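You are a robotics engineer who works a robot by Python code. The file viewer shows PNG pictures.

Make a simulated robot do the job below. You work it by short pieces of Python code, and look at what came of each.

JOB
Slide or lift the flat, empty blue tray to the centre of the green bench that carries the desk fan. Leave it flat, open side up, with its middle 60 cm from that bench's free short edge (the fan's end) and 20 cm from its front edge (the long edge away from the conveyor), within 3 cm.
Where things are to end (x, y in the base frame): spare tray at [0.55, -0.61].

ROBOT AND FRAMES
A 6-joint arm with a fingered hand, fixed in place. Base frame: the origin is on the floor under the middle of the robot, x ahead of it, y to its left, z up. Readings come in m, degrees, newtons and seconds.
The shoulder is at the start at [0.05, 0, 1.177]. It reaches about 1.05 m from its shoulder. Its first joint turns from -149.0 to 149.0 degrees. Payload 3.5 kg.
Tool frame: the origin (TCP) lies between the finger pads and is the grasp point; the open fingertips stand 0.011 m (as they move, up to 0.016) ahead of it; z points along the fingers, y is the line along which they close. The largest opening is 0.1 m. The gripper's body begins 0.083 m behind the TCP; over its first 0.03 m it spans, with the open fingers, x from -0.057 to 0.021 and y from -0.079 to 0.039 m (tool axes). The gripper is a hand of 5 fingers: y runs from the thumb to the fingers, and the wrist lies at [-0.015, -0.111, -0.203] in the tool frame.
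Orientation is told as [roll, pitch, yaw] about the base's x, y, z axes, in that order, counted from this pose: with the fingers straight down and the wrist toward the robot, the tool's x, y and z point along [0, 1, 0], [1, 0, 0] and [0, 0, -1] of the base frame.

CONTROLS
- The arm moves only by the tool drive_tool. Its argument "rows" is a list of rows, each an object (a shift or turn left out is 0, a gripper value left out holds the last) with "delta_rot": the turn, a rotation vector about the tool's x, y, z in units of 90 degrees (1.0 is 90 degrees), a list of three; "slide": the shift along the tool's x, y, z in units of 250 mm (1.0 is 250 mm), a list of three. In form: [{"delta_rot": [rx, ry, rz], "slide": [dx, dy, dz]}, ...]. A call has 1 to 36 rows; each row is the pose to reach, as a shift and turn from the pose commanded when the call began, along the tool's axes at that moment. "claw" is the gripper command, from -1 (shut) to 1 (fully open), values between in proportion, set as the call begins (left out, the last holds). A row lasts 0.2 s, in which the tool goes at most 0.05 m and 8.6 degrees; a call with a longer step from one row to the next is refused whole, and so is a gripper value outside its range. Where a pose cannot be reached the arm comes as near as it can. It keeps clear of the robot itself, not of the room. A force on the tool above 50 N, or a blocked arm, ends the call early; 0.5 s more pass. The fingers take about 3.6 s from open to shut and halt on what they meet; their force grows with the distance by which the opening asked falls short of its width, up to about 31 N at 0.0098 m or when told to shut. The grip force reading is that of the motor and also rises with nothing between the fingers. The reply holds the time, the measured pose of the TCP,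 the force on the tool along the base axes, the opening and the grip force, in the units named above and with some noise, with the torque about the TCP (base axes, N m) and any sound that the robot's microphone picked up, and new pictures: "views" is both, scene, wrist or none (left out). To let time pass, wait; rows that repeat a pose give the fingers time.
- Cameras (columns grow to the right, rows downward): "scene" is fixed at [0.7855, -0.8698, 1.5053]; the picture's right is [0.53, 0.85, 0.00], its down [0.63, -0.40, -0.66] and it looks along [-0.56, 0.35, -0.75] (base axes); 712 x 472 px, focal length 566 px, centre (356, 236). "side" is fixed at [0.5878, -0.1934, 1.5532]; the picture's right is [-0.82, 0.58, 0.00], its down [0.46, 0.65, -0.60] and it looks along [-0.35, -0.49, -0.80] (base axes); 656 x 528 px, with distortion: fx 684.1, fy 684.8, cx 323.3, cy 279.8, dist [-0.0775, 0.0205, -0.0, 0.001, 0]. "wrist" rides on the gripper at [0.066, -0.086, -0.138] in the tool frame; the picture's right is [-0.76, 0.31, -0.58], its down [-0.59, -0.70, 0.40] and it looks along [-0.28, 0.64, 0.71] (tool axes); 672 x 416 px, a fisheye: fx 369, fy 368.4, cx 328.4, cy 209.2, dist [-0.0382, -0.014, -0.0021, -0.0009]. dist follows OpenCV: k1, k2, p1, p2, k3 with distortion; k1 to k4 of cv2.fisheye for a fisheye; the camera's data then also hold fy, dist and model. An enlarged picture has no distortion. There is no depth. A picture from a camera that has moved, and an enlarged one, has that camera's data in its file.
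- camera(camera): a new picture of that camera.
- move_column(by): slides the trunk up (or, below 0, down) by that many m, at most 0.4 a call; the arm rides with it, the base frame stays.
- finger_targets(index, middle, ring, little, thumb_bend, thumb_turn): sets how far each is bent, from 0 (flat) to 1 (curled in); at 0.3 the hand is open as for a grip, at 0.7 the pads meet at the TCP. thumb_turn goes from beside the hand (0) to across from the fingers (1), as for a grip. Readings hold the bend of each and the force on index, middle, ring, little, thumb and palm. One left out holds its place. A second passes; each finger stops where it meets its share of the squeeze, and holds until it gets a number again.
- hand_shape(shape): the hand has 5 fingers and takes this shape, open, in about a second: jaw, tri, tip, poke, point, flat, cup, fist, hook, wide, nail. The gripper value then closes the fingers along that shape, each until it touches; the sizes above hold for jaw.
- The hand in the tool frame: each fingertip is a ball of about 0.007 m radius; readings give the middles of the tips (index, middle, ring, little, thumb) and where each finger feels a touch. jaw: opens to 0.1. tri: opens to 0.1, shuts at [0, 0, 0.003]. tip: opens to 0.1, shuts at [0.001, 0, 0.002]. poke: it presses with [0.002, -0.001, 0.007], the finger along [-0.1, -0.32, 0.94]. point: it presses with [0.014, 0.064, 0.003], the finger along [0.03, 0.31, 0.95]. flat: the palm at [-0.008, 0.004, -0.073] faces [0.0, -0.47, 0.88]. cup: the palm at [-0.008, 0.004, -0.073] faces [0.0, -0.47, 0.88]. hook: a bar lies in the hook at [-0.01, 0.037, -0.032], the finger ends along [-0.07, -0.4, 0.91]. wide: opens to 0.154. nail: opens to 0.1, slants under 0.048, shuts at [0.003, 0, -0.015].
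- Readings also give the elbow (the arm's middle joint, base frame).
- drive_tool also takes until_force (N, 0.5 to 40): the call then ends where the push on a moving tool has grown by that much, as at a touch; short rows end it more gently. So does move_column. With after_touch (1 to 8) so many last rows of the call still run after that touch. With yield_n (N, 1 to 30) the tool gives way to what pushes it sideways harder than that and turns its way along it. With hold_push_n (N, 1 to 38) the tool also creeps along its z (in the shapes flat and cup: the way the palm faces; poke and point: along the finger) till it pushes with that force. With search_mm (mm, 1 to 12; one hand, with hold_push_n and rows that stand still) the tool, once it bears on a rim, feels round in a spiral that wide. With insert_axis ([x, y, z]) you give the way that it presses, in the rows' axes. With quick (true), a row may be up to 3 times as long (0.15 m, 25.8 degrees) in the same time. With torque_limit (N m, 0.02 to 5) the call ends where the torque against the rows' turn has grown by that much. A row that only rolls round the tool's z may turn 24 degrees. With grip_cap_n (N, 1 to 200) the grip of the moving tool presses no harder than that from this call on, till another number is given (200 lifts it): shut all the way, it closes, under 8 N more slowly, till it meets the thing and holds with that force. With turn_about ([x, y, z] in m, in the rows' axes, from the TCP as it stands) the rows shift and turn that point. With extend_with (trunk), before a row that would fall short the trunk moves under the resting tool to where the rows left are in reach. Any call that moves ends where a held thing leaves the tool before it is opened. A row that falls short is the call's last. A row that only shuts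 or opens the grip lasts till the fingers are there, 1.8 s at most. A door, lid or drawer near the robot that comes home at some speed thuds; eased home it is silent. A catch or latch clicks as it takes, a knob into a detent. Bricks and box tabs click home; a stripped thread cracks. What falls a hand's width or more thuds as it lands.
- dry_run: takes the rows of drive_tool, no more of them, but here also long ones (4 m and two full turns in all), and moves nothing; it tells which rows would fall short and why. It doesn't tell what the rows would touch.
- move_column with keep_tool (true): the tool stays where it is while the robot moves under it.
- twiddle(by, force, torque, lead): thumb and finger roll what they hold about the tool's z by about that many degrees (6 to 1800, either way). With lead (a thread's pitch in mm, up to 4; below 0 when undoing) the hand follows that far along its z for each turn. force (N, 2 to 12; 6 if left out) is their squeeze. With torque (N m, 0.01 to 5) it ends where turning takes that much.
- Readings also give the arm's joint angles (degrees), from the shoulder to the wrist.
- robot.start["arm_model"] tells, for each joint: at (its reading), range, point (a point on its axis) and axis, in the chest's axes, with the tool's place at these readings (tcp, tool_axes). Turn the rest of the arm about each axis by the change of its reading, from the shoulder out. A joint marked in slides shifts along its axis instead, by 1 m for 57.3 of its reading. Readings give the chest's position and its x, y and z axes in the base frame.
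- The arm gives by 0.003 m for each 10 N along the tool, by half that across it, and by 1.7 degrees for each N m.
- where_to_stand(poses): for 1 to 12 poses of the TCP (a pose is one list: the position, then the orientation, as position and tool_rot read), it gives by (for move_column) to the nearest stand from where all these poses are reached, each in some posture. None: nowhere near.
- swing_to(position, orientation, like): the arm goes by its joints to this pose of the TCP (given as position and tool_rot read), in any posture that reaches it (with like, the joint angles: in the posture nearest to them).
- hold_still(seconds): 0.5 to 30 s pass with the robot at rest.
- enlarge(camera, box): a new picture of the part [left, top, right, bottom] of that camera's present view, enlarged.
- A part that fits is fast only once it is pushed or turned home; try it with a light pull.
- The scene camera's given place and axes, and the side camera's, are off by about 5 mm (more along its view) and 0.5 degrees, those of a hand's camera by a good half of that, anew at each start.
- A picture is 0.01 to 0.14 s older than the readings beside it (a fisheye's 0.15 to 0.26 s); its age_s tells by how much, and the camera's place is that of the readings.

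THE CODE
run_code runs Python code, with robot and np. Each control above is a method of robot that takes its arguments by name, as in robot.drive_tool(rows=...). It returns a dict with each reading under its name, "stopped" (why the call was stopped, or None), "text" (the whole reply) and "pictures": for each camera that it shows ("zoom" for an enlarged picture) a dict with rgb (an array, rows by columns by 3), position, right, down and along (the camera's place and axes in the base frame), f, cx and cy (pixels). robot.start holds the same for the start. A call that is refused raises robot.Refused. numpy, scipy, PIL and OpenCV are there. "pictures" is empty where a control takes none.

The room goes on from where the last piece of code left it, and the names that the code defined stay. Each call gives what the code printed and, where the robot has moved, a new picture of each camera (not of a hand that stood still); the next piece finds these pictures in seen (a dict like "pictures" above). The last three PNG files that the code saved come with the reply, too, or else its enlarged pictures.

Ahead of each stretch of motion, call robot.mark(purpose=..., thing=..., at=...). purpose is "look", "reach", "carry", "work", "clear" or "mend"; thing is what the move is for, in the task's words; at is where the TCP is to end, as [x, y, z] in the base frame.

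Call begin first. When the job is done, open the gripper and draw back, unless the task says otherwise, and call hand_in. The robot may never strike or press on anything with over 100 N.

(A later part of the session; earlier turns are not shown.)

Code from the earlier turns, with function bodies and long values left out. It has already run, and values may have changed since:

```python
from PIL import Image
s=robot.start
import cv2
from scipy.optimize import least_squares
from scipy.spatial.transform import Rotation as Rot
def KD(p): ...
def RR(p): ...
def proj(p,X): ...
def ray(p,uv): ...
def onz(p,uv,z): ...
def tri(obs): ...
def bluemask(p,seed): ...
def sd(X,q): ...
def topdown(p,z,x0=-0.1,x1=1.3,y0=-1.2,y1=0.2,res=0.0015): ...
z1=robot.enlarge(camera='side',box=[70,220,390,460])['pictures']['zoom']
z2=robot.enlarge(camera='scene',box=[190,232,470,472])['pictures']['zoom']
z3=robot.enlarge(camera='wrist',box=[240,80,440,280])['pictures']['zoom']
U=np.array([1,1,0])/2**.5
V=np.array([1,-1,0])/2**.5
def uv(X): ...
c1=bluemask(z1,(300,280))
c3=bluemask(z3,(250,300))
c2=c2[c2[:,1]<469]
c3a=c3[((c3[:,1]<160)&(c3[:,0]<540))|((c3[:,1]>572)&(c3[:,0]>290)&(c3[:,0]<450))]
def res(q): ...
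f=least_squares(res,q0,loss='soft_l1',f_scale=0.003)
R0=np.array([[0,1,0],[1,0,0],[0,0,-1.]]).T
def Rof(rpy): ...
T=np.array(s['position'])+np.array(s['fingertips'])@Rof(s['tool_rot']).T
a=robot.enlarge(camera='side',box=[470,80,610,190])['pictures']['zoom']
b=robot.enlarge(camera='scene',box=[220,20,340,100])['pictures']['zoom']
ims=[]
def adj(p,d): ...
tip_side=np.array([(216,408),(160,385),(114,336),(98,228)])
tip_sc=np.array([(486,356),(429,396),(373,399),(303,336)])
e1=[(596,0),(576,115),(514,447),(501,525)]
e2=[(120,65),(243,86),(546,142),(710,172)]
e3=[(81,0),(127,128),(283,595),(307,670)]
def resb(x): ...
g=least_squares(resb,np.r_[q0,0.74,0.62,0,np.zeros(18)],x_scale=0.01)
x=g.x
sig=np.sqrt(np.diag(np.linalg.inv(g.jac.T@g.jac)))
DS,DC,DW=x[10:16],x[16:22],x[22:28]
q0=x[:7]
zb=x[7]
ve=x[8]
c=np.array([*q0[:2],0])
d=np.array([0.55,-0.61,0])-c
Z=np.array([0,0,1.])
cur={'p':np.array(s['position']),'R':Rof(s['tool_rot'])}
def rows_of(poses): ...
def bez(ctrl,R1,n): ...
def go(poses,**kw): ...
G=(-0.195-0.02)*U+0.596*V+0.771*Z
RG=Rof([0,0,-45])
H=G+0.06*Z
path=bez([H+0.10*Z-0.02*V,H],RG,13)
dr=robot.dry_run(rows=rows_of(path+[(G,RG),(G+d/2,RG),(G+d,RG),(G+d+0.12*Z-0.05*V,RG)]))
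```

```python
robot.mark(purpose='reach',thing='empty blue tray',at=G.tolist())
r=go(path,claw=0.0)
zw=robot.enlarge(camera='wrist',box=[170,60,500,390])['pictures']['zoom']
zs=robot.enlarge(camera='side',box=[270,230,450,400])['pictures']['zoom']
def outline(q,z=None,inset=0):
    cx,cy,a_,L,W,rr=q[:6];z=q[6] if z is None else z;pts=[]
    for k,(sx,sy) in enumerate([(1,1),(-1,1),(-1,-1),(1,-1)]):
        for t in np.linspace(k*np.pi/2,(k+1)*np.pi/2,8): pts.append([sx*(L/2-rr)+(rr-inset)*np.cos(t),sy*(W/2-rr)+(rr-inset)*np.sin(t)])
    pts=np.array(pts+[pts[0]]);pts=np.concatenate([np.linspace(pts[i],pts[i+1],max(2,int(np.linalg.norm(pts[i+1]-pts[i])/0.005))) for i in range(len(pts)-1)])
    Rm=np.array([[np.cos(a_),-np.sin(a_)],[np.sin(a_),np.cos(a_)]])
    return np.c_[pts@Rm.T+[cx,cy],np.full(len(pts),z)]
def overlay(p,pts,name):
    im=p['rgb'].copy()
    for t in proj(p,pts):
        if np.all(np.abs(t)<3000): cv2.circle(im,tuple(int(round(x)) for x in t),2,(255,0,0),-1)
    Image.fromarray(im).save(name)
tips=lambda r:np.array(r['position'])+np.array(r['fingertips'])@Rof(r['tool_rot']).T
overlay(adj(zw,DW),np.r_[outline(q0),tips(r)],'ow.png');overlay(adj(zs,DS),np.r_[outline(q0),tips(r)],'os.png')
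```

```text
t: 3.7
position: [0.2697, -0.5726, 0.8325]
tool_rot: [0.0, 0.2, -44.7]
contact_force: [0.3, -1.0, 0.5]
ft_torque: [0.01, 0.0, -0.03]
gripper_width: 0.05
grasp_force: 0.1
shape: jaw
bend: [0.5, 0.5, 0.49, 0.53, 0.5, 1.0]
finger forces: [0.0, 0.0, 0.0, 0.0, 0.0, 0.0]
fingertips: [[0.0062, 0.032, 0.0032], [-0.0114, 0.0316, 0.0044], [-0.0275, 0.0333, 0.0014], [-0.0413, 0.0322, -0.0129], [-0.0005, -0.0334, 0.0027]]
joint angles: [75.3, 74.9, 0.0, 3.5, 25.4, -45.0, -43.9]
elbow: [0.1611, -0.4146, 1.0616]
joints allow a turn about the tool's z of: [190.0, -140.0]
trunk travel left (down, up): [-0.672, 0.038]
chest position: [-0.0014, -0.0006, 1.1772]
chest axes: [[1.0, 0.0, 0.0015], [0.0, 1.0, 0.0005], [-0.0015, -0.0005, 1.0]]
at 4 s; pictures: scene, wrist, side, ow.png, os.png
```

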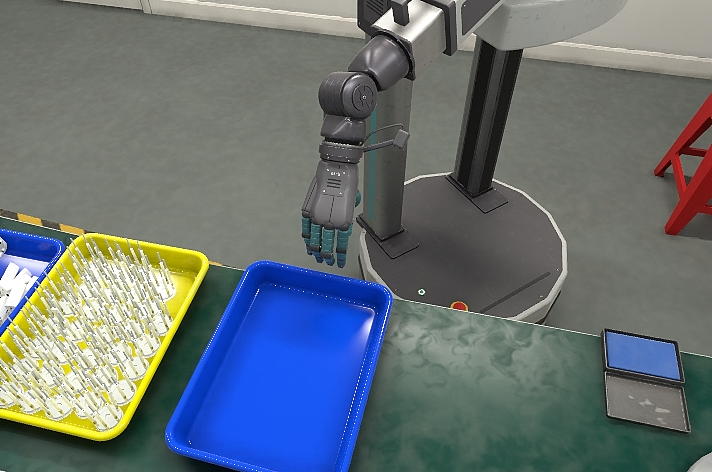

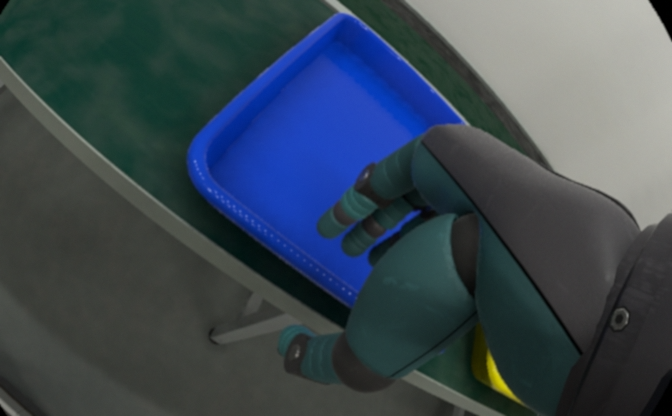

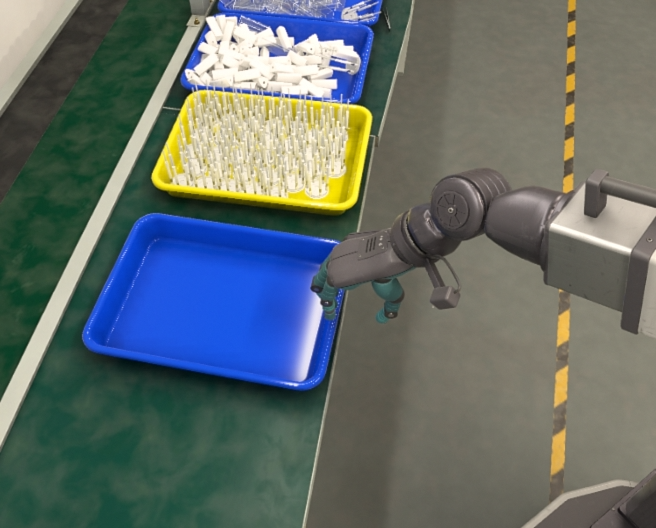

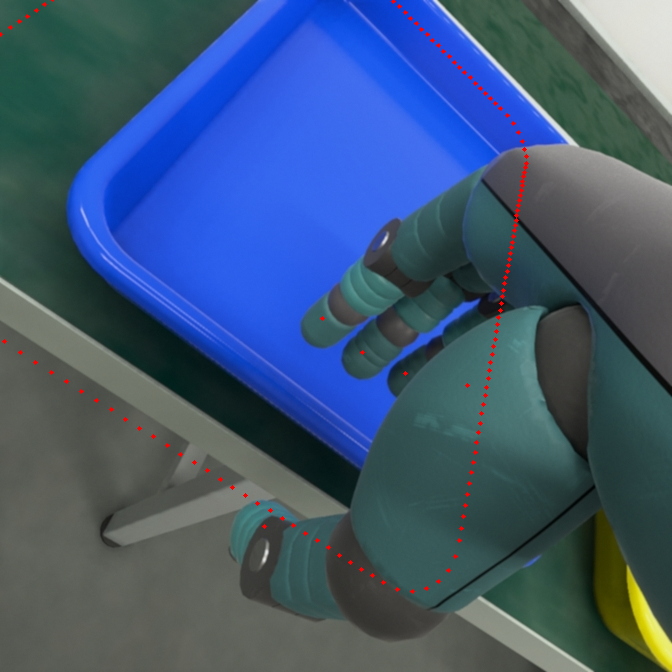

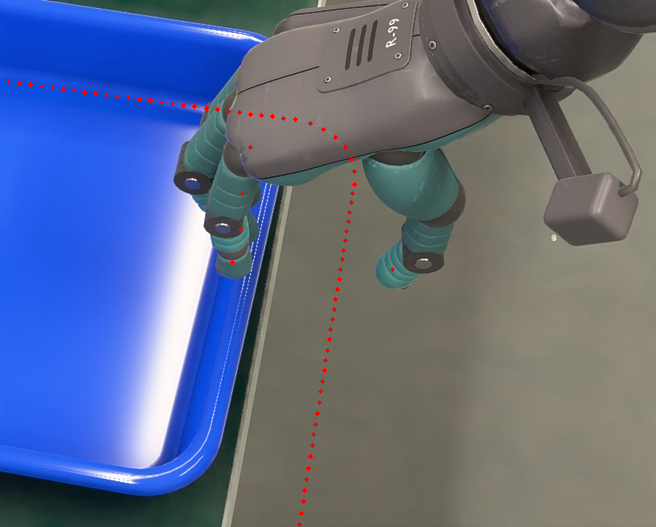

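```python
def fit_tray(pics,seeds,qi,show=True):
    obs=[]
    for p,dd,seed in zip(pics,(DS,DC),seeds):
        c_=bluemask(p,seed);h,w=p['rgb'].shape[:2]
        c_=c_[(c_[:,0]>1)&(c_[:,0]<w-2)&(c_[:,1]>1)&(c_[:,1]<h-2)]
        obs.append(onz(adj(p,dd),c_,q0[6]))
    out=[]
    for X in obs+[np.concatenate(obs)]:
        f=least_squares(lambda t:sd(X,np.r_[t,q0[3:6]]),qi[:3],loss='soft_l1',f_scale=0.003)
        f=least_squares(lambda t:sd(X,np.r_[t,q0[3:6]]),f.x,loss='cauchy',f_scale=0.001)
        if show: print(f.x[:2],round(np.degrees(f.x[2]),2),'uv',uv([*f.x[:2],0])[0,:2],'med res',round(np.median(np.abs(f.fun)),4))
    return np.r_[f.x,q0[3:]]
import time
for i in range(2):
    ra=robot.camera(camera='side');rb=robot.camera(camera='scene')
    pa,pb=ra['pictures']['side'],rb['pictures']['scene'];print(ra.get('t'))
    q1=fit_tray([pa,pb],[(200,300),(280,380)],[0.39,-0.74,-0.78]);time.sleep(1)
overlay(adj(pa,DS),outline(q1),'o1.png');overlay(adj(pb,DC),outline(q1),'o2.png')
zw=robot.enlarge(camera='wrist',box=[150,0,520,390])['pictures']['zoom']
overlay(adj(zw,DW),np.r_[outline(q1),[u_*U+(ve-0.0032*u_)*V+zb*Z for u_ in np.arange(-.5,.1,.01)]],'o3.png')
```

```text
None
[ 0.3808 -0.7319] -46.77 uv [-0.2483  0.7868] med res 0.0008
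[ 0.3792 -0.7316] -46.75 uv [-0.2492  0.7855] med res 0.0004
[ 0.38   -0.7318] -46.81 uv [-0.2488  0.7862] med res 0.0007
None
[ 0.3808 -0.7319] -46.77 uv [-0.2483  0.7868] med res 0.0008
[ 0.3792 -0.7316] -46.74 uv [-0.2492  0.7855] med res 0.0004
[ 0.38   -0.7318] -46.81 uv [-0.2488  0.7862] med res 0.0007
at 4 s; pictures: o1.png, o2.png, o3.png
```

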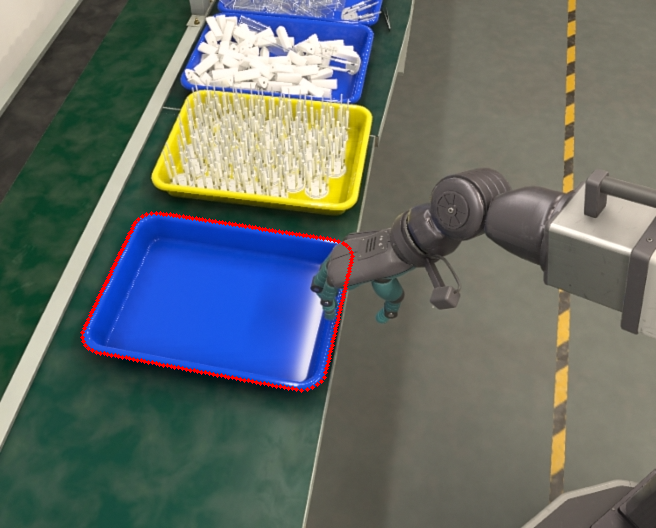

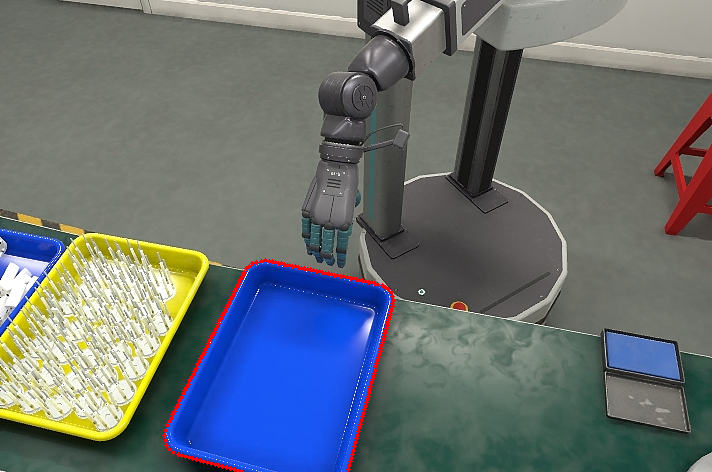

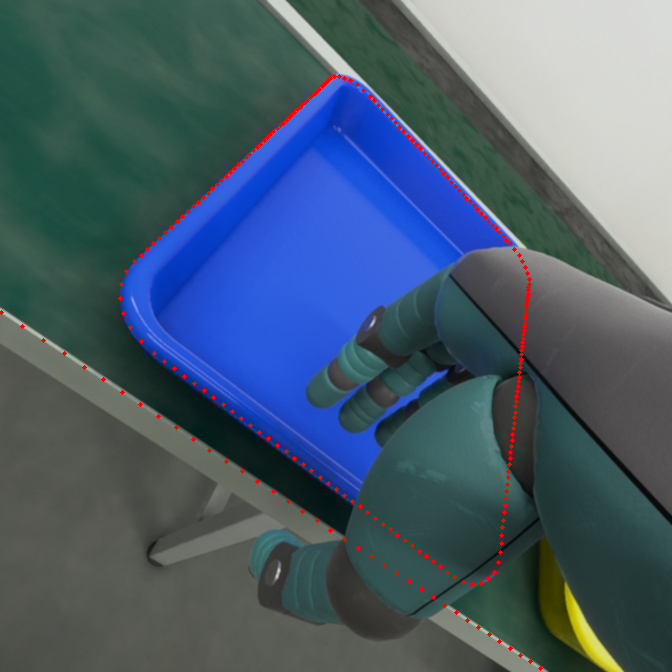

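```python
ax=np.array([np.cos(q1[2]),np.sin(q1[2]),0]);ay=np.cross(Z,ax)
G=np.array([*q1[:2],0.771])-0.1555*ax-0.01*ay;RG=Rof([0,0,np.degrees(q1[2])])
robot.mark(purpose='reach',thing='empty blue tray',at=G.tolist())
r=go(bez([G+0.06*Z,G],RG,7))
q2=fit_tray([robot.camera(camera='side')['pictures']['side'],robot.camera(camera='scene')['pictures']['scene']],[(200,300),(280,380)],q1)
zw=robot.enlarge(camera='wrist',box=[190,170,430,400])['pictures']['zoom']
```

```text
t: 5.5
position: [0.2665, -0.6267, 0.7705]
tool_rot: [0.2, 0.2, -46.6]
contact_force: [0.8, -0.1, -0.4]
ft_torque: [0.01, -0.01, 0.01]
gripper_width: 0.05
grasp_force: 0.2
shape: jaw
bend: [0.5, 0.5, 0.49, 0.53, 0.5, 1.0]
finger forces: [0.0, 0.0, 0.0, 0.0, 0.0, 0.0]
fingertips: [[0.0062, 0.032, 0.0032], [-0.0114, 0.0316, 0.0044], [-0.0275, 0.0333, 0.0014], [-0.0413, 0.0322, -0.0129], [-0.0005, -0.0334, 0.0027]]
joint angles: [76.7, 70.4, 0.0, 7.2, 27.4, -40.9, -46.3]
elbow: [0.1597, -0.4635, 1.0085]
joints allow a turn about the tool's z of: [190.0, -140.0]
trunk travel left (down, up): [-0.672, 0.038]
chest position: [-0.0014, -0.0008, 1.1772]
chest axes: [[1.0, 0.0, 0.0015], [0.0, 1.0, 0.0006], [-0.0015, -0.0006, 1.0]]
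[ 0.3807 -0.7318] -46.76 uv [-0.2483  0.7867] med res 0.0006
[ 0.3793 -0.7317] -46.72 uv [-0.2491  0.7856] med res 0.0005
[ 0.3801 -0.7319] -46.77 uv [-0.2487  0.7863] med res 0.0008
at 6 s; pictures: scene, wrist, side, 025_zoom.png
```

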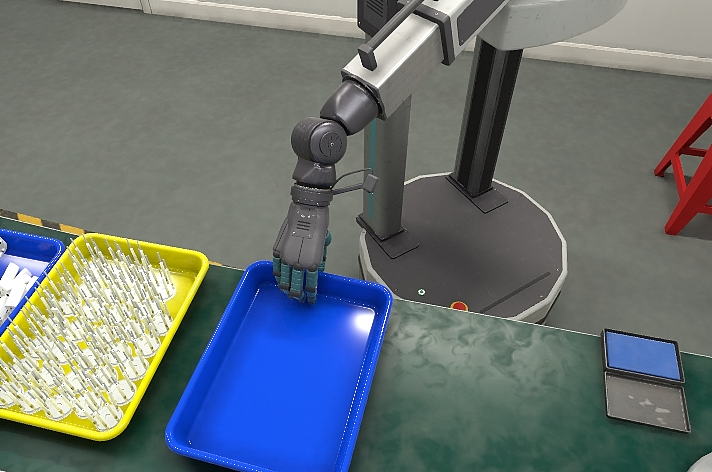

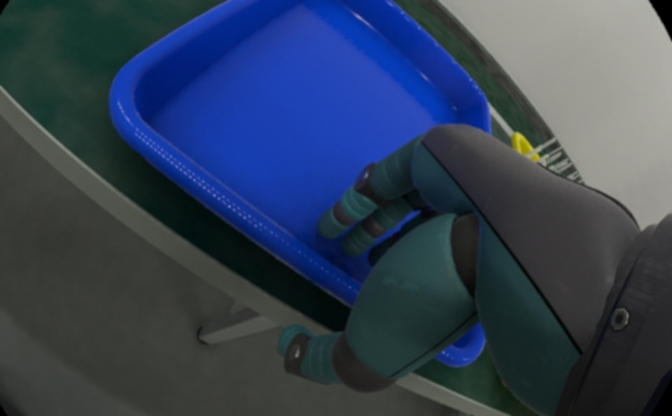

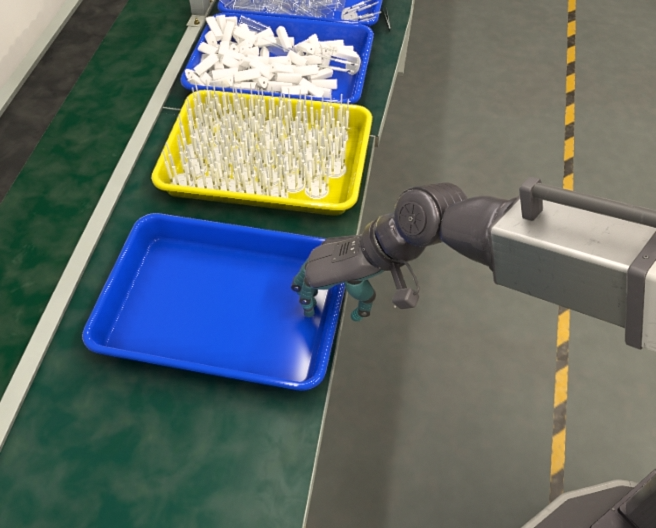

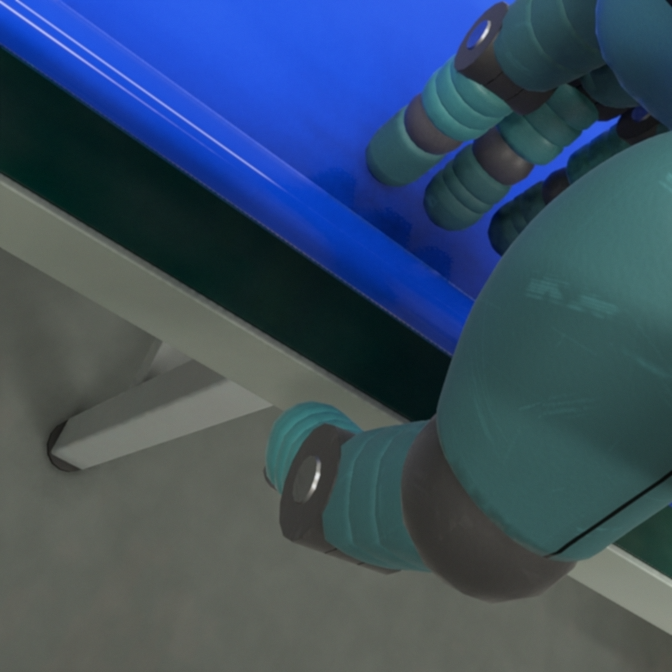

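```python
r=go([(G,RG)],claw=-1,grip_cap_n=22)
def look():
    pa=robot.camera(camera='side')['pictures']['side'];pb=robot.camera(camera='scene')['pictures']['scene']
    P=cur['p']+0.09*V+0.05*U;P[2]=0.75
    return pa,pb,[tuple(proj(p,P)[0].astype(int)) for p in(pa,pb)]
pa,pb,_=look();q2=fit_tray([pa,pb],[(200,300),(280,380)],q1)
zw=robot.enlarge(camera='wrist',box=[190,170,430,400])['pictures']['zoom']
```

```text
t: 8.4
position: [0.2679, -0.6263, 0.7715]
tool_rot: [0.1, -0.4, -46.4]
contact_force: [-0.2, -0.4, 1.5]
mean force: [-0.05, 0.1, 0.16]
ft_torque: [-0.35, -0.28, 0.06]
gripper_width: 0.0109
grasp_force: 21.5
shape: jaw
bend: [0.7, 0.69, 0.7, 0.58, 0.74, 1.0]
finger forces: [12.3, 5.5, 2.8, 0.0, 20.7, 0.0]
fingertips: [[0.0055, 0.009, 0.0022], [-0.0112, 0.0098, 0.0033], [-0.0264, 0.0095, -0.0003], [-0.042, 0.0239, -0.011], [0.0005, -0.006, 0.0008]]
touch: [[0.0064, 0.005, 0.0032], [-0.0116, 0.0048, 0.0044], [-0.0271, 0.0038, 0.0011], -, [0.0006, -0.0103, -0.0127]]
joint angles: [76.8, 70.3, 0.0, 7.1, 28.2, -40.4, -47.1]
elbow: [0.1596, -0.4636, 1.0072]
joints allow a turn about the tool's z of: [190.0, -140.0]
trunk travel left (down, up): [-0.672, 0.038]
chest position: [-0.0015, -0.0006, 1.1772]
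chest axes: [[1.0, 0.0, 0.0016], [0.0, 1.0, 0.0005], [-0.0016, -0.0005, 1.0]]
[ 0.3795 -0.7316] -46.69 uv [-0.2489  0.7856] med res 0.0008
[ 0.3776 -0.73  ] -46.71 uv [-0.2492  0.7832] med res 0.0006
[ 0.379  -0.7313] -46.8 uv [-0.2491  0.7851] med res 0.0008
at 8 s; pictures: scene, wrist, side, 030_zoom.png
```

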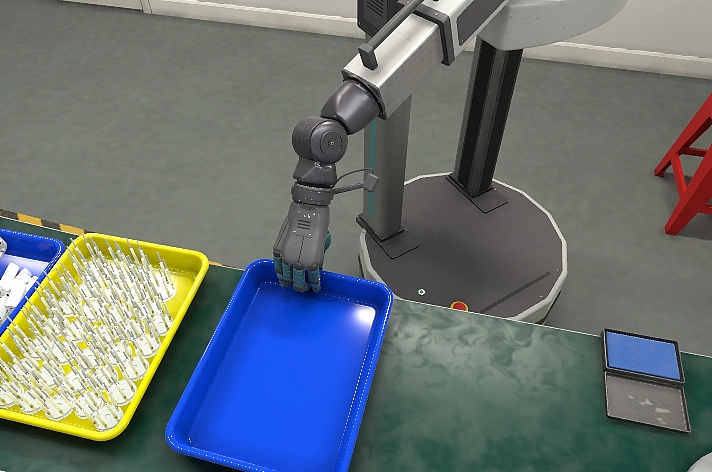

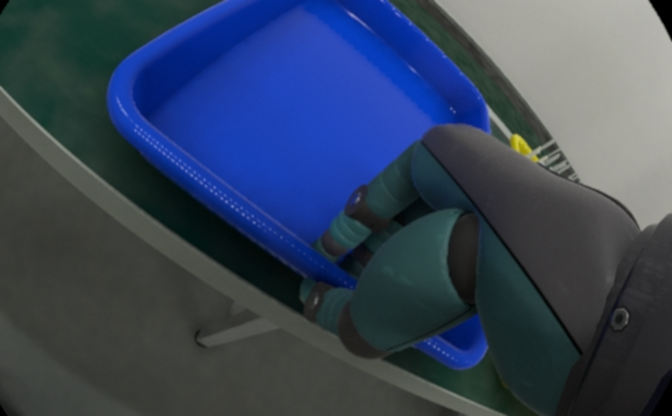

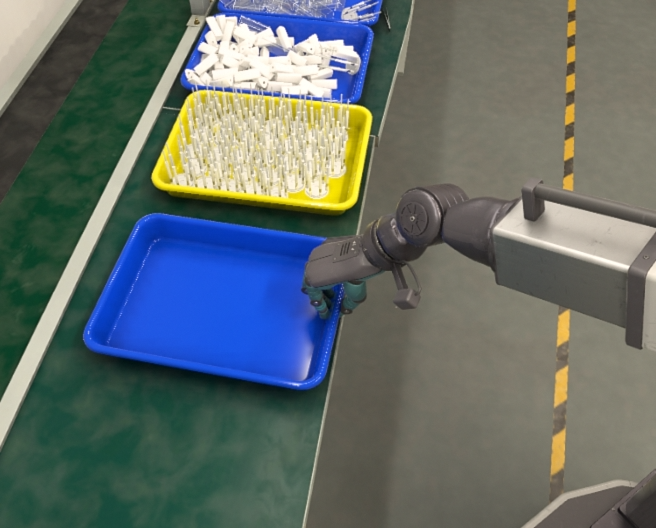

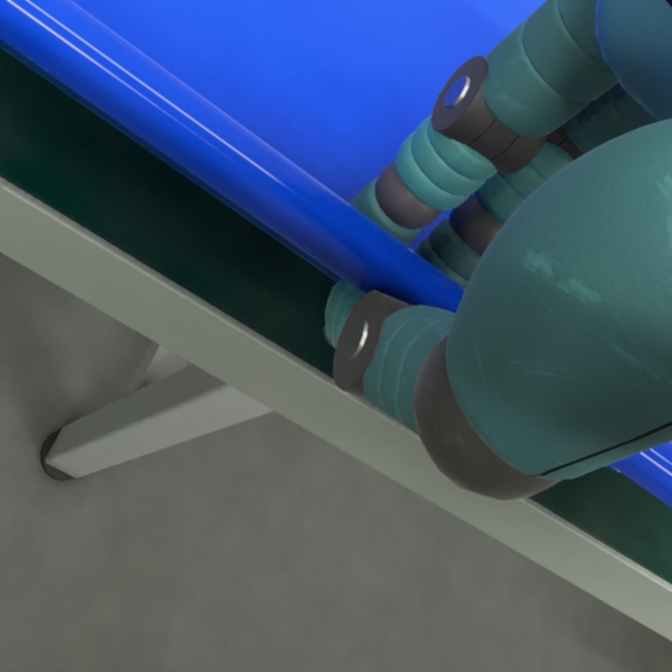

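```python
TGT=np.array([0.55,-0.61,0])
def goal(q,ang=-45):
    da=np.radians(ang)-q[2];Rz=Rot.from_rotvec(da*Z).as_matrix()
    return TGT+Rz@(cur['p']-np.array([*q[:2],0])),Rz@cur['R']
E,RE=goal(q2);print(E)
robot.mark(purpose='carry',thing='empty blue tray',at=E.tolist())
M=cur['p']+0.65*(E-cur['p'])
r=go(bez([M],RE,11))
pa,pb,seeds=look();q3=fit_tray([pa,pb],seeds,[0.49,-0.65,-0.8])
```

```text
[ 0.434  -0.5077  0.771 ]
t: 11.0
position: [0.3758, -0.5493, 0.772]
tool_rot: [-0.3, -0.9, -45.5]
contact_force: [-1.1, -0.8, 0.8]
ft_torque: [-0.45, -0.24, -0.25]
gripper_width: 0.0072
grasp_force: 22.2
shape: jaw
bend: [0.68, 0.71, 0.71, 0.66, 0.67, 1.0]
finger forces: [21.0, 2.2, 0.1, 0.1, 23.6, 0.0]
fingertips: [[0.0034, 0.0101, 0.0026], [-0.0101, 0.007, 0.0021], [-0.0251, 0.0053, -0.0011], [-0.0429, 0.0149, -0.0115], [0.0014, -0.0063, 0.0009]]
touch: [[0.0047, 0.0064, 0.0031], [-0.0074, 0.0013, 0.0038], -, -, [0.0003, -0.0111, -0.0144]]
joint angles: [63.6, 69.1, 0.0, 5.1, 19.3, -34.1, -30.8]
elbow: [0.2461, -0.3949, 1.0084]
joints allow a turn about the tool's z of: [180.0, -150.0]
trunk travel left (down, up): [-0.672, 0.038]
chest position: [-0.0013, -0.0004, 1.1772]
chest axes: [[1.0, 0.0, 0.0015], [0.0, 1.0, 0.0004], [-0.0015, -0.0004, 1.0]]
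[ 0.4475 -0.6852] -65.1 uv [-0.168   0.8009] med res 0.0006
[ 0.4457 -0.6821] -65.15 uv [-0.1671  0.7975] med res 0.0009
[ 0.4473 -0.6848] -65.2 uv [-0.1679  0.8005] med res 0.0008
at 11 s; pictures: scene, wrist, side
```

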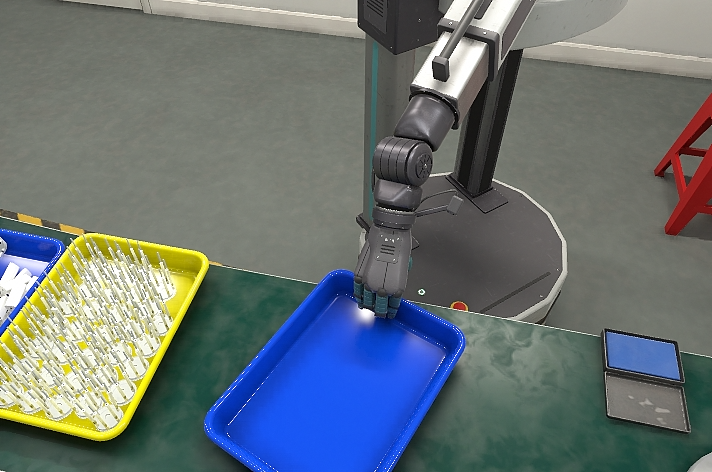

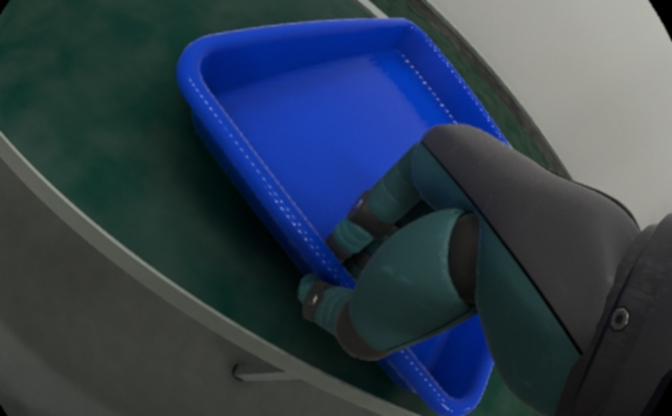

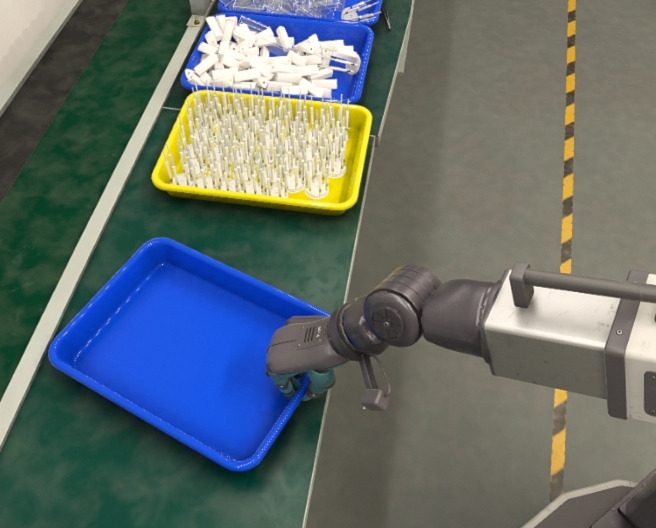

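```python
E,RE=goal(q3);print(E)
ax=np.array([np.cos(q3[2]),np.sin(q3[2]),0]);ay=np.cross(Z,ax)
Rp=Rot.from_rotvec(-ay*np.radians(7)).as_matrix()
R1=Rot.from_rotvec(Z*np.radians(7)).as_matrix()@Rp@cur['R']
M=cur['p']+0.35*(E-cur['p'])
robot.mark(purpose='carry',thing='empty blue tray',at=E.tolist())
r=go(bez([M],R1,6))
pa,pb,seeds=look();q4=fit_tray([pa,pb],seeds,q3)
zw=robot.enlarge(camera='wrist',box=[190,170,430,400])['pictures']['zoom']
```

```text
[ 0.4355 -0.5073  0.771 ]
t: 12.7
position: [0.3971, -0.5345, 0.7702]
tool_rot: [-2.5, -6.7, -38.6]
contact_force: [-0.1, -0.2, 0.2]
ft_torque: [-0.07, -0.21, -0.05]
gripper_width: 0.0058
grasp_force: 22.0
shape: jaw
bend: [0.7, 0.71, 0.71, 0.7, 0.68, 1.0]
finger forces: [10.4, 4.7, 0.8, 0.0, 16.3, 0.0]
fingertips: [[0.0086, 0.0075, 0.0025], [-0.0116, 0.0068, 0.0002], [-0.0251, 0.0053, -0.0011], [-0.0419, 0.008, -0.0118], [-0.0023, -0.0069, 0.0006]]
touch: [[0.0078, 0.004, 0.0029], [-0.01, 0.0011, 0.0025], [-0.0258, -0.0003, 0.0], -, [-0.0034, -0.0059, -0.0063]]
joint angles: [62.2, 67.1, 0.0, 4.5, 30.5, -28.8, -46.3]
elbow: [0.2446, -0.3741, 0.9979]
joints allow a turn about the tool's z of: [10.0, -150.0]
trunk travel left (down, up): [-0.672, 0.038]
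chest position: [-0.0011, -0.0005, 1.1772]
chest axes: [[1.0, 0.0, 0.0013], [0.0, 1.0, 0.0004], [-0.0013, -0.0004, 1.0]]
[ 0.5115 -0.6346] -44.34 uv [-0.0871  0.8104] med res 0.0005
[ 0.5102 -0.6323] -44.51 uv [-0.0863  0.8078] med res 0.0004
[ 0.5116 -0.6342] -44.4 uv [-0.0867  0.8102] med res 0.0006
at 13 s; pictures: scene, wrist, side, 039_zoom.png
```

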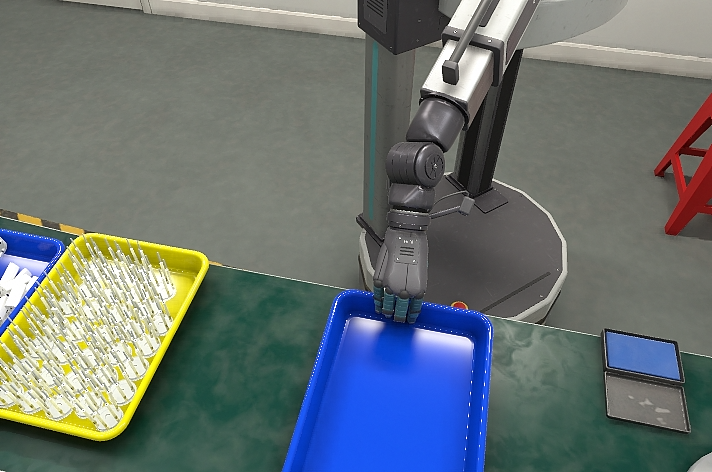

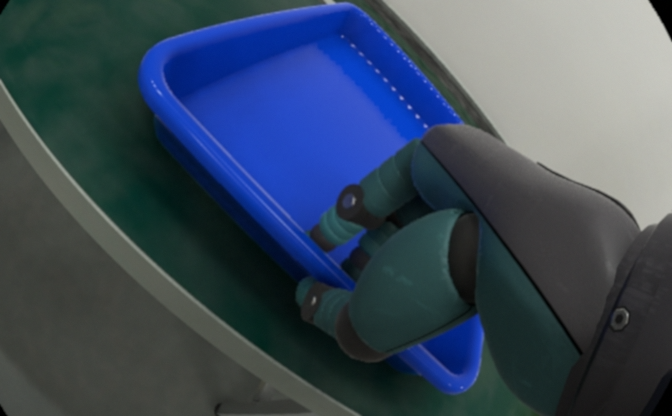

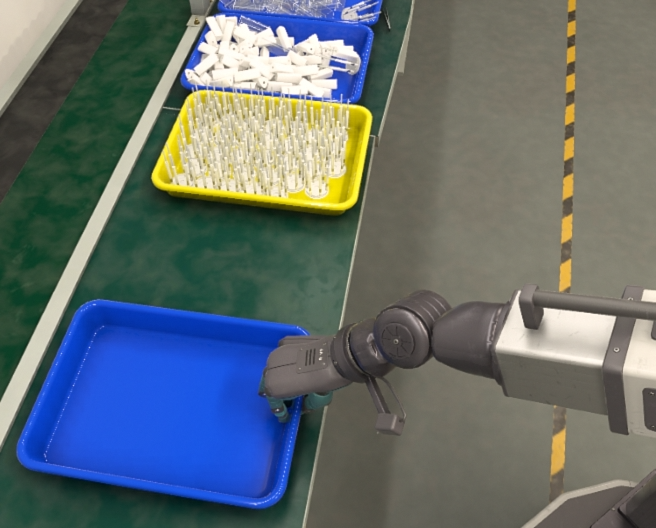

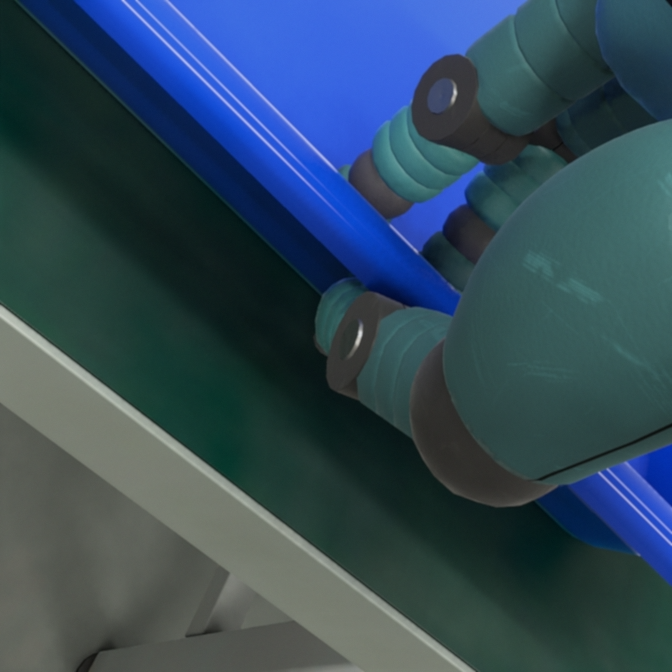

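```python
E=cur['p']+TGT-np.array([*q4[:2],0])
robot.mark(purpose='carry',thing='empty blue tray',at=E.tolist())
R1=Rot.from_rotvec(-U*np.radians(1)).as_matrix()@cur['R']
r=go(bez([E],R1,7))
pa,pb,seeds=look();q5=fit_tray([pa,pb],seeds,[.55,-.61,-.78]);print('err',q5[:2]-TGT[:2])
```

```text
t: 14.6
position: [0.4363, -0.5078, 0.771]
tool_rot: [-2.7, -7.8, -37.9]
contact_force: [-0.3, -0.5, 0.1]
ft_torque: [-0.09, -0.17, -0.11]
gripper_width: 0.0029
grasp_force: 21.7
shape: jaw
bend: [0.7, 0.71, 0.71, 0.71, 0.69, 1.0]
finger forces: [12.0, 3.8, 0.0, 0.0, 16.2, 0.1]
fingertips: [[0.0069, 0.0075, 0.0016], [-0.01, 0.0055, 0.0008], [-0.0251, 0.0053, -0.0011], [-0.0419, 0.008, -0.0118], [0.0008, -0.0068, 0.001]]
touch: [[0.0081, 0.0029, 0.0023], [-0.0091, 0.0003, 0.0021], -, -, [0.0004, -0.0051, -0.0047]]
joint angles: [57.2, 66.7, 0.0, 4.2, 27.0, -25.5, -40.2]
elbow: [0.2769, -0.3495, 0.9961]
joints allow a turn about the tool's z of: [0.0, -150.0]
trunk travel left (down, up): [-0.672, 0.038]
chest position: [-0.0011, -0.0004, 1.1772]
chest axes: [[1.0, 0.0, 0.0012], [0.0, 1.0, 0.0004], [-0.0012, -0.0004, 1.0]]
[ 0.5533 -0.6058] -43.83 uv [-0.0372  0.8196] med res 0.0005
[ 0.5522 -0.603 ] -44.11 uv [-0.0359  0.8169] med res 0.0004
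[ 0.5536 -0.6051] -44.13 uv [-0.0364  0.8193] med res 0.0009
err [0.0036 0.0049]
at 15 s; pictures: scene, wrist, side
```

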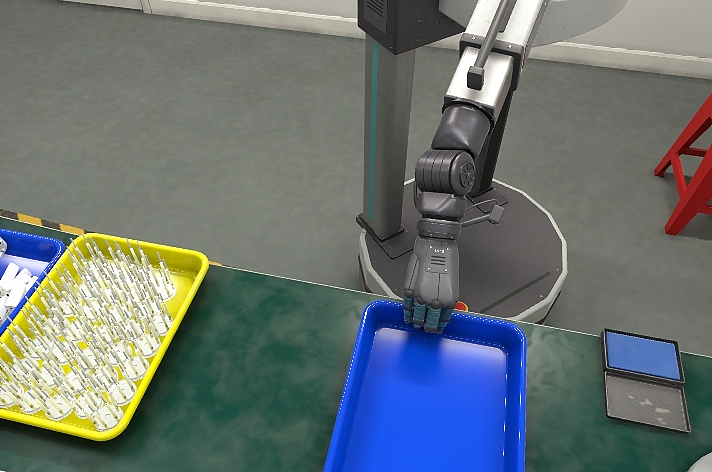

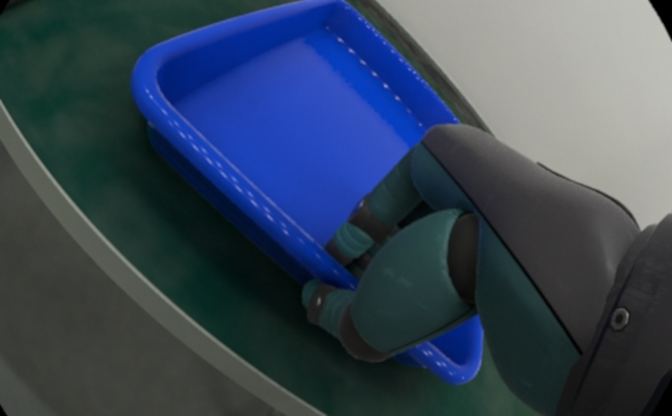

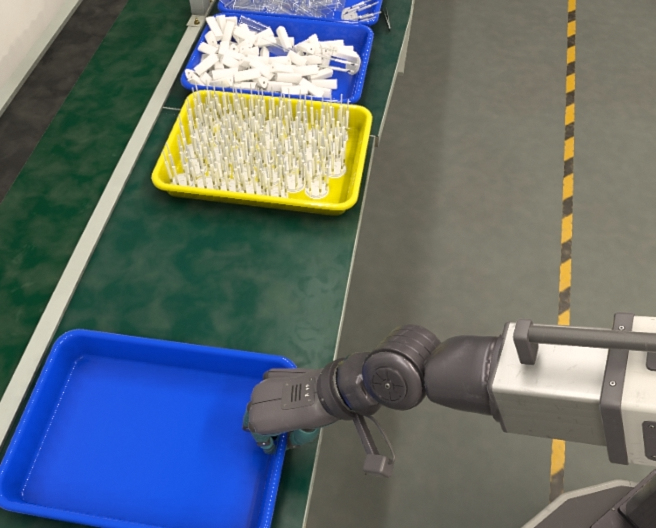

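```python
B=cur['p']+0.15*Z-0.05*V
robot.mark(purpose='clear',thing='empty blue tray',at=B.tolist())
r=go([(cur['p'],cur['R'])],claw=0.0)
back=bez([cur['p']+0.09*Z,B],cur['R'],8)
dr=robot.dry_run(rows=rows_of(back));print(dr['text'])
if r['gripper_width']>0.04 and max(r['finger forces'])<0.5 and 'every row is in reach' in dr['text']:
    r=go(back,claw=1.0)
pa,pb,_=look();q6=fit_tray([pa,pb],[(140,430),(440,410)],[.55,-.61,-.78]);print('err',q6[:2]-TGT[:2],'from front edge',uv([*q6[:2],0])[0,1]-ve)
```

```text
t: 16.3
position: [0.436, -0.5078, 0.7709]
tool_rot: [-2.6, -7.5, -37.9]
contact_force: [0.2, 0.5, -0.7]
mean force: [0.09, -0.26, -0.14]
ft_torque: [0.0, -0.02, 0.03]
gripper_width: 0.0506
grasp_force: 0.1
shape: jaw
bend: [0.5, 0.49, 0.5, 0.52, 0.5, 1.0]
finger forces: [0.1, 0.0, 0.0, 0.0, 0.0, 0.0]
fingertips: [[0.006, 0.0319, 0.0041], [-0.0116, 0.0333, 0.0029], [-0.027, 0.0317, 0.0003], [-0.0433, 0.0339, -0.0124], [0.0, -0.0315, 0.0029]]
joint angles: [57.2, 66.8, 0.0, 4.3, 26.6, -25.8, -39.8]
elbow: [0.2778, -0.3518, 1.0012]
joints allow a turn about the tool's z of: [0.0, -150.0]
trunk travel left (down, up): [-0.672, 0.038]
chest position: [-0.001, -0.0004, 1.1772]
chest axes: [[1.0, 0.0, 0.0012], [0.0, 1.0, 0.0004], [-0.0012, -0.0004, 1.0]]
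would fall short: row 7, 8 (row 7: joint 3 at its end (1 is at the shoulder); short by 0.017 m and 0.0 degrees; the last pose is in reach with the trunk moved by -0.25 m; with extend_with the robot looks for a place from which the rows are in reach)
fingertips at the last pose, as now bent (base frame): [[0.43, -0.49, 0.92], [0.42, -0.503, 0.922], [0.409, -0.515, 0.925], [0.4, -0.527, 0.939], [0.376, -0.455, 0.913]]
[ 0.5531 -0.6051] -44.0 uv [-0.0368  0.819 ] med res 0.0005
[ 0.5881 -0.638 ] -44.07 uv [-0.0353  0.867 ] med res 0.0061
[ 0.5531 -0.6047] -44.07 uv [-0.0365  0.8187] med res 0.0009
err [0.0031 0.0053] from front edge 0.2004014532929933
at 16 s; pictures: scene, wrist, side
```

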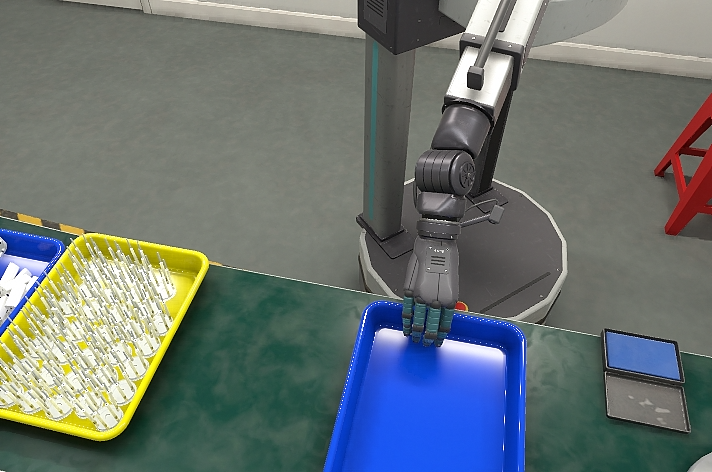

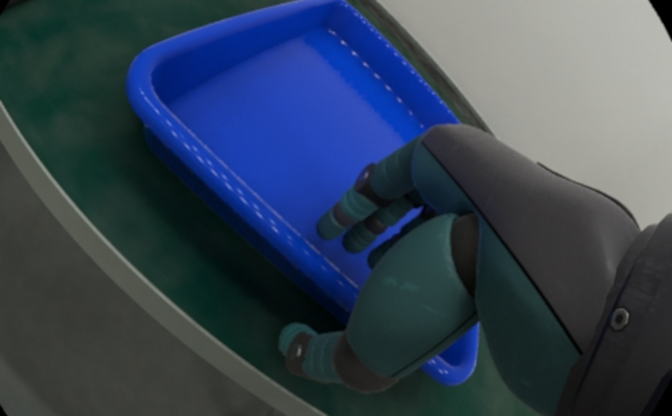

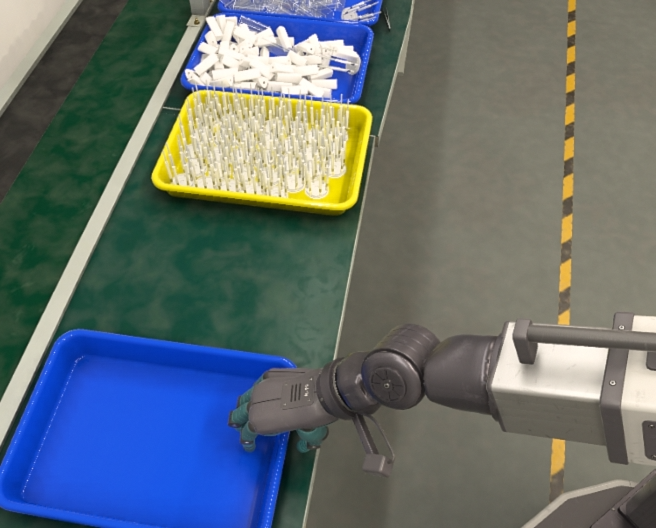

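```python
B=cur['p']+0.16*Z-0.025*V-0.10*U
back=bez([cur['p']+0.11*Z,B],Rof([0,0,-38]),9)
dr=robot.dry_run(rows=rows_of(back));print(dr['text'])
if 'every row is in reach' in dr['text']:
    robot.mark(purpose='clear',thing='empty blue tray',at=B.tolist())
    r=go(back,claw=1.0)
pa,pb,_=look();q6=fit_tray([pa,pb],[(140,430),(440,410)],[.55,-.61,-.78]);print('err',q6[:2]-TGT[:2],'from front edge',uv([*q6[:2],0])[0,1]-ve)
pw=robot.camera(camera='wrist')['pictures']['wrist'];overlay(adj(pw,DW),outline(q6)[::3],'final_w.png')
```

```text
every row is in reach
fingertips at the last pose, as now bent (base frame): [[0.376, -0.578, 0.926], [0.367, -0.592, 0.927], [0.356, -0.604, 0.93], [0.348, -0.618, 0.943], [0.322, -0.543, 0.927]]
t: 18.5
position: [0.3472, -0.5638, 0.931]
tool_rot: [0.1, 0.0, -38.0]
contact_force: [0.1, 0.2, -0.2]
ft_torque: [-0.02, 0.0, 0.01]
gripper_width: 0.0985
grasp_force: 0.0
shape: jaw
bend: [0.3, 0.3, 0.3, 0.3, 0.31, 0.98]
finger forces: [0.0, 0.0, 0.0, 0.1, 0.0, 0.0]
fingertips: [[0.0065, 0.0549, -0.0004], [-0.0117, 0.0569, 0.004], [-0.0274, 0.0578, 0.0011], [-0.0422, 0.0541, -0.0216], [0.0, -0.0579, 0.0033]]
joint angles: [68.3, 85.5, 0.0, 3.8, 21.8, -54.6, -38.0]
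elbow: [0.2138, -0.4112, 1.143]
joints allow a turn about the tool's z of: [160.0, -110.0]
trunk travel left (down, up): [-0.672, 0.038]
chest position: [-0.0012, -0.0006, 1.1772]
chest axes: [[1.0, 0.0, 0.0014], [0.0, 1.0, 0.0005], [-0.0014, -0.0005, 1.0]]
[ 0.5529 -0.6049] -44.03 uv [-0.0368  0.8187] med res 0.0004
[ 0.5526 -0.6037] -44.12 uv [-0.0361  0.8176] med res 0.0004
[ 0.5529 -0.6044] -44.1 uv [-0.0364  0.8183] med res 0.0005
err [0.0029 0.0056] from front edge 0.20002707491624938
at 19 s; pictures: scene, wrist, side, final_w.png
```

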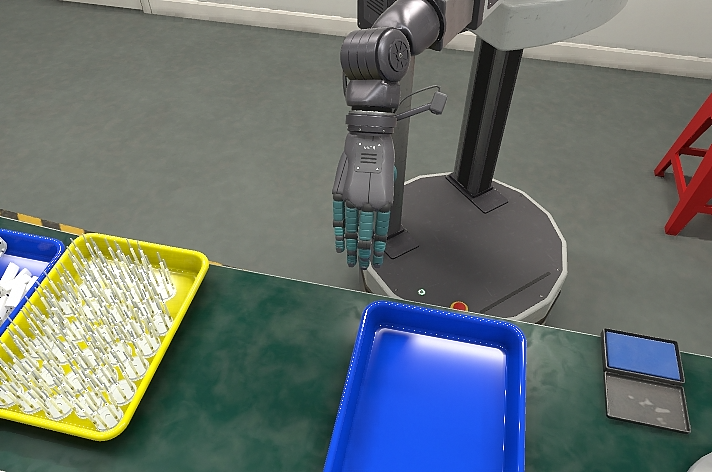

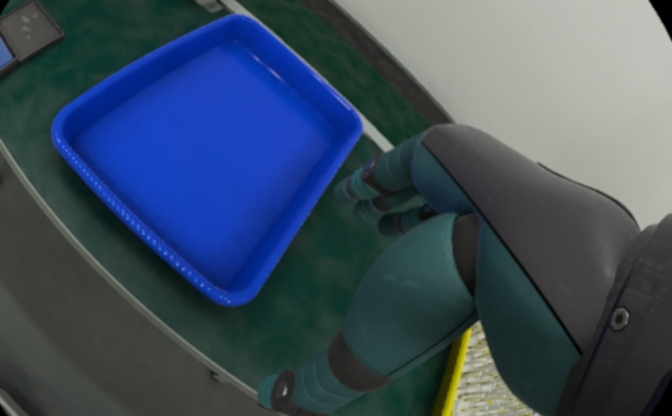

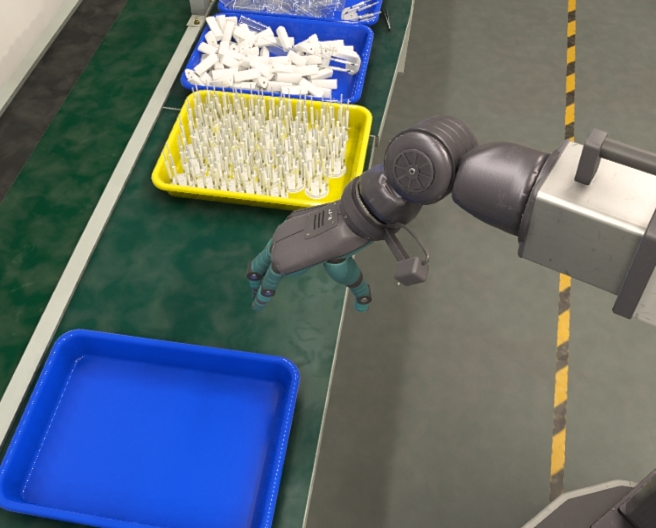

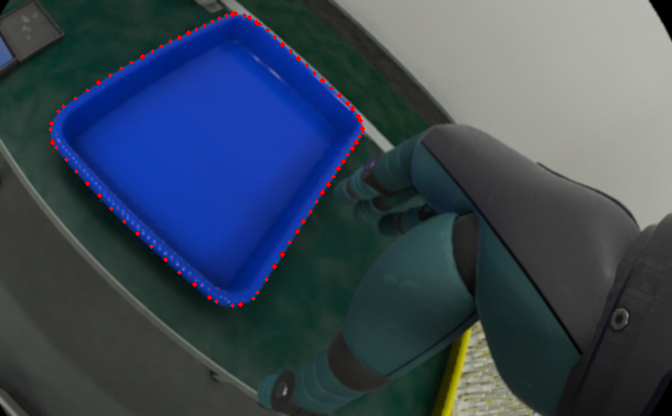

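Request:
hand_in()

```text
Handed in.
```

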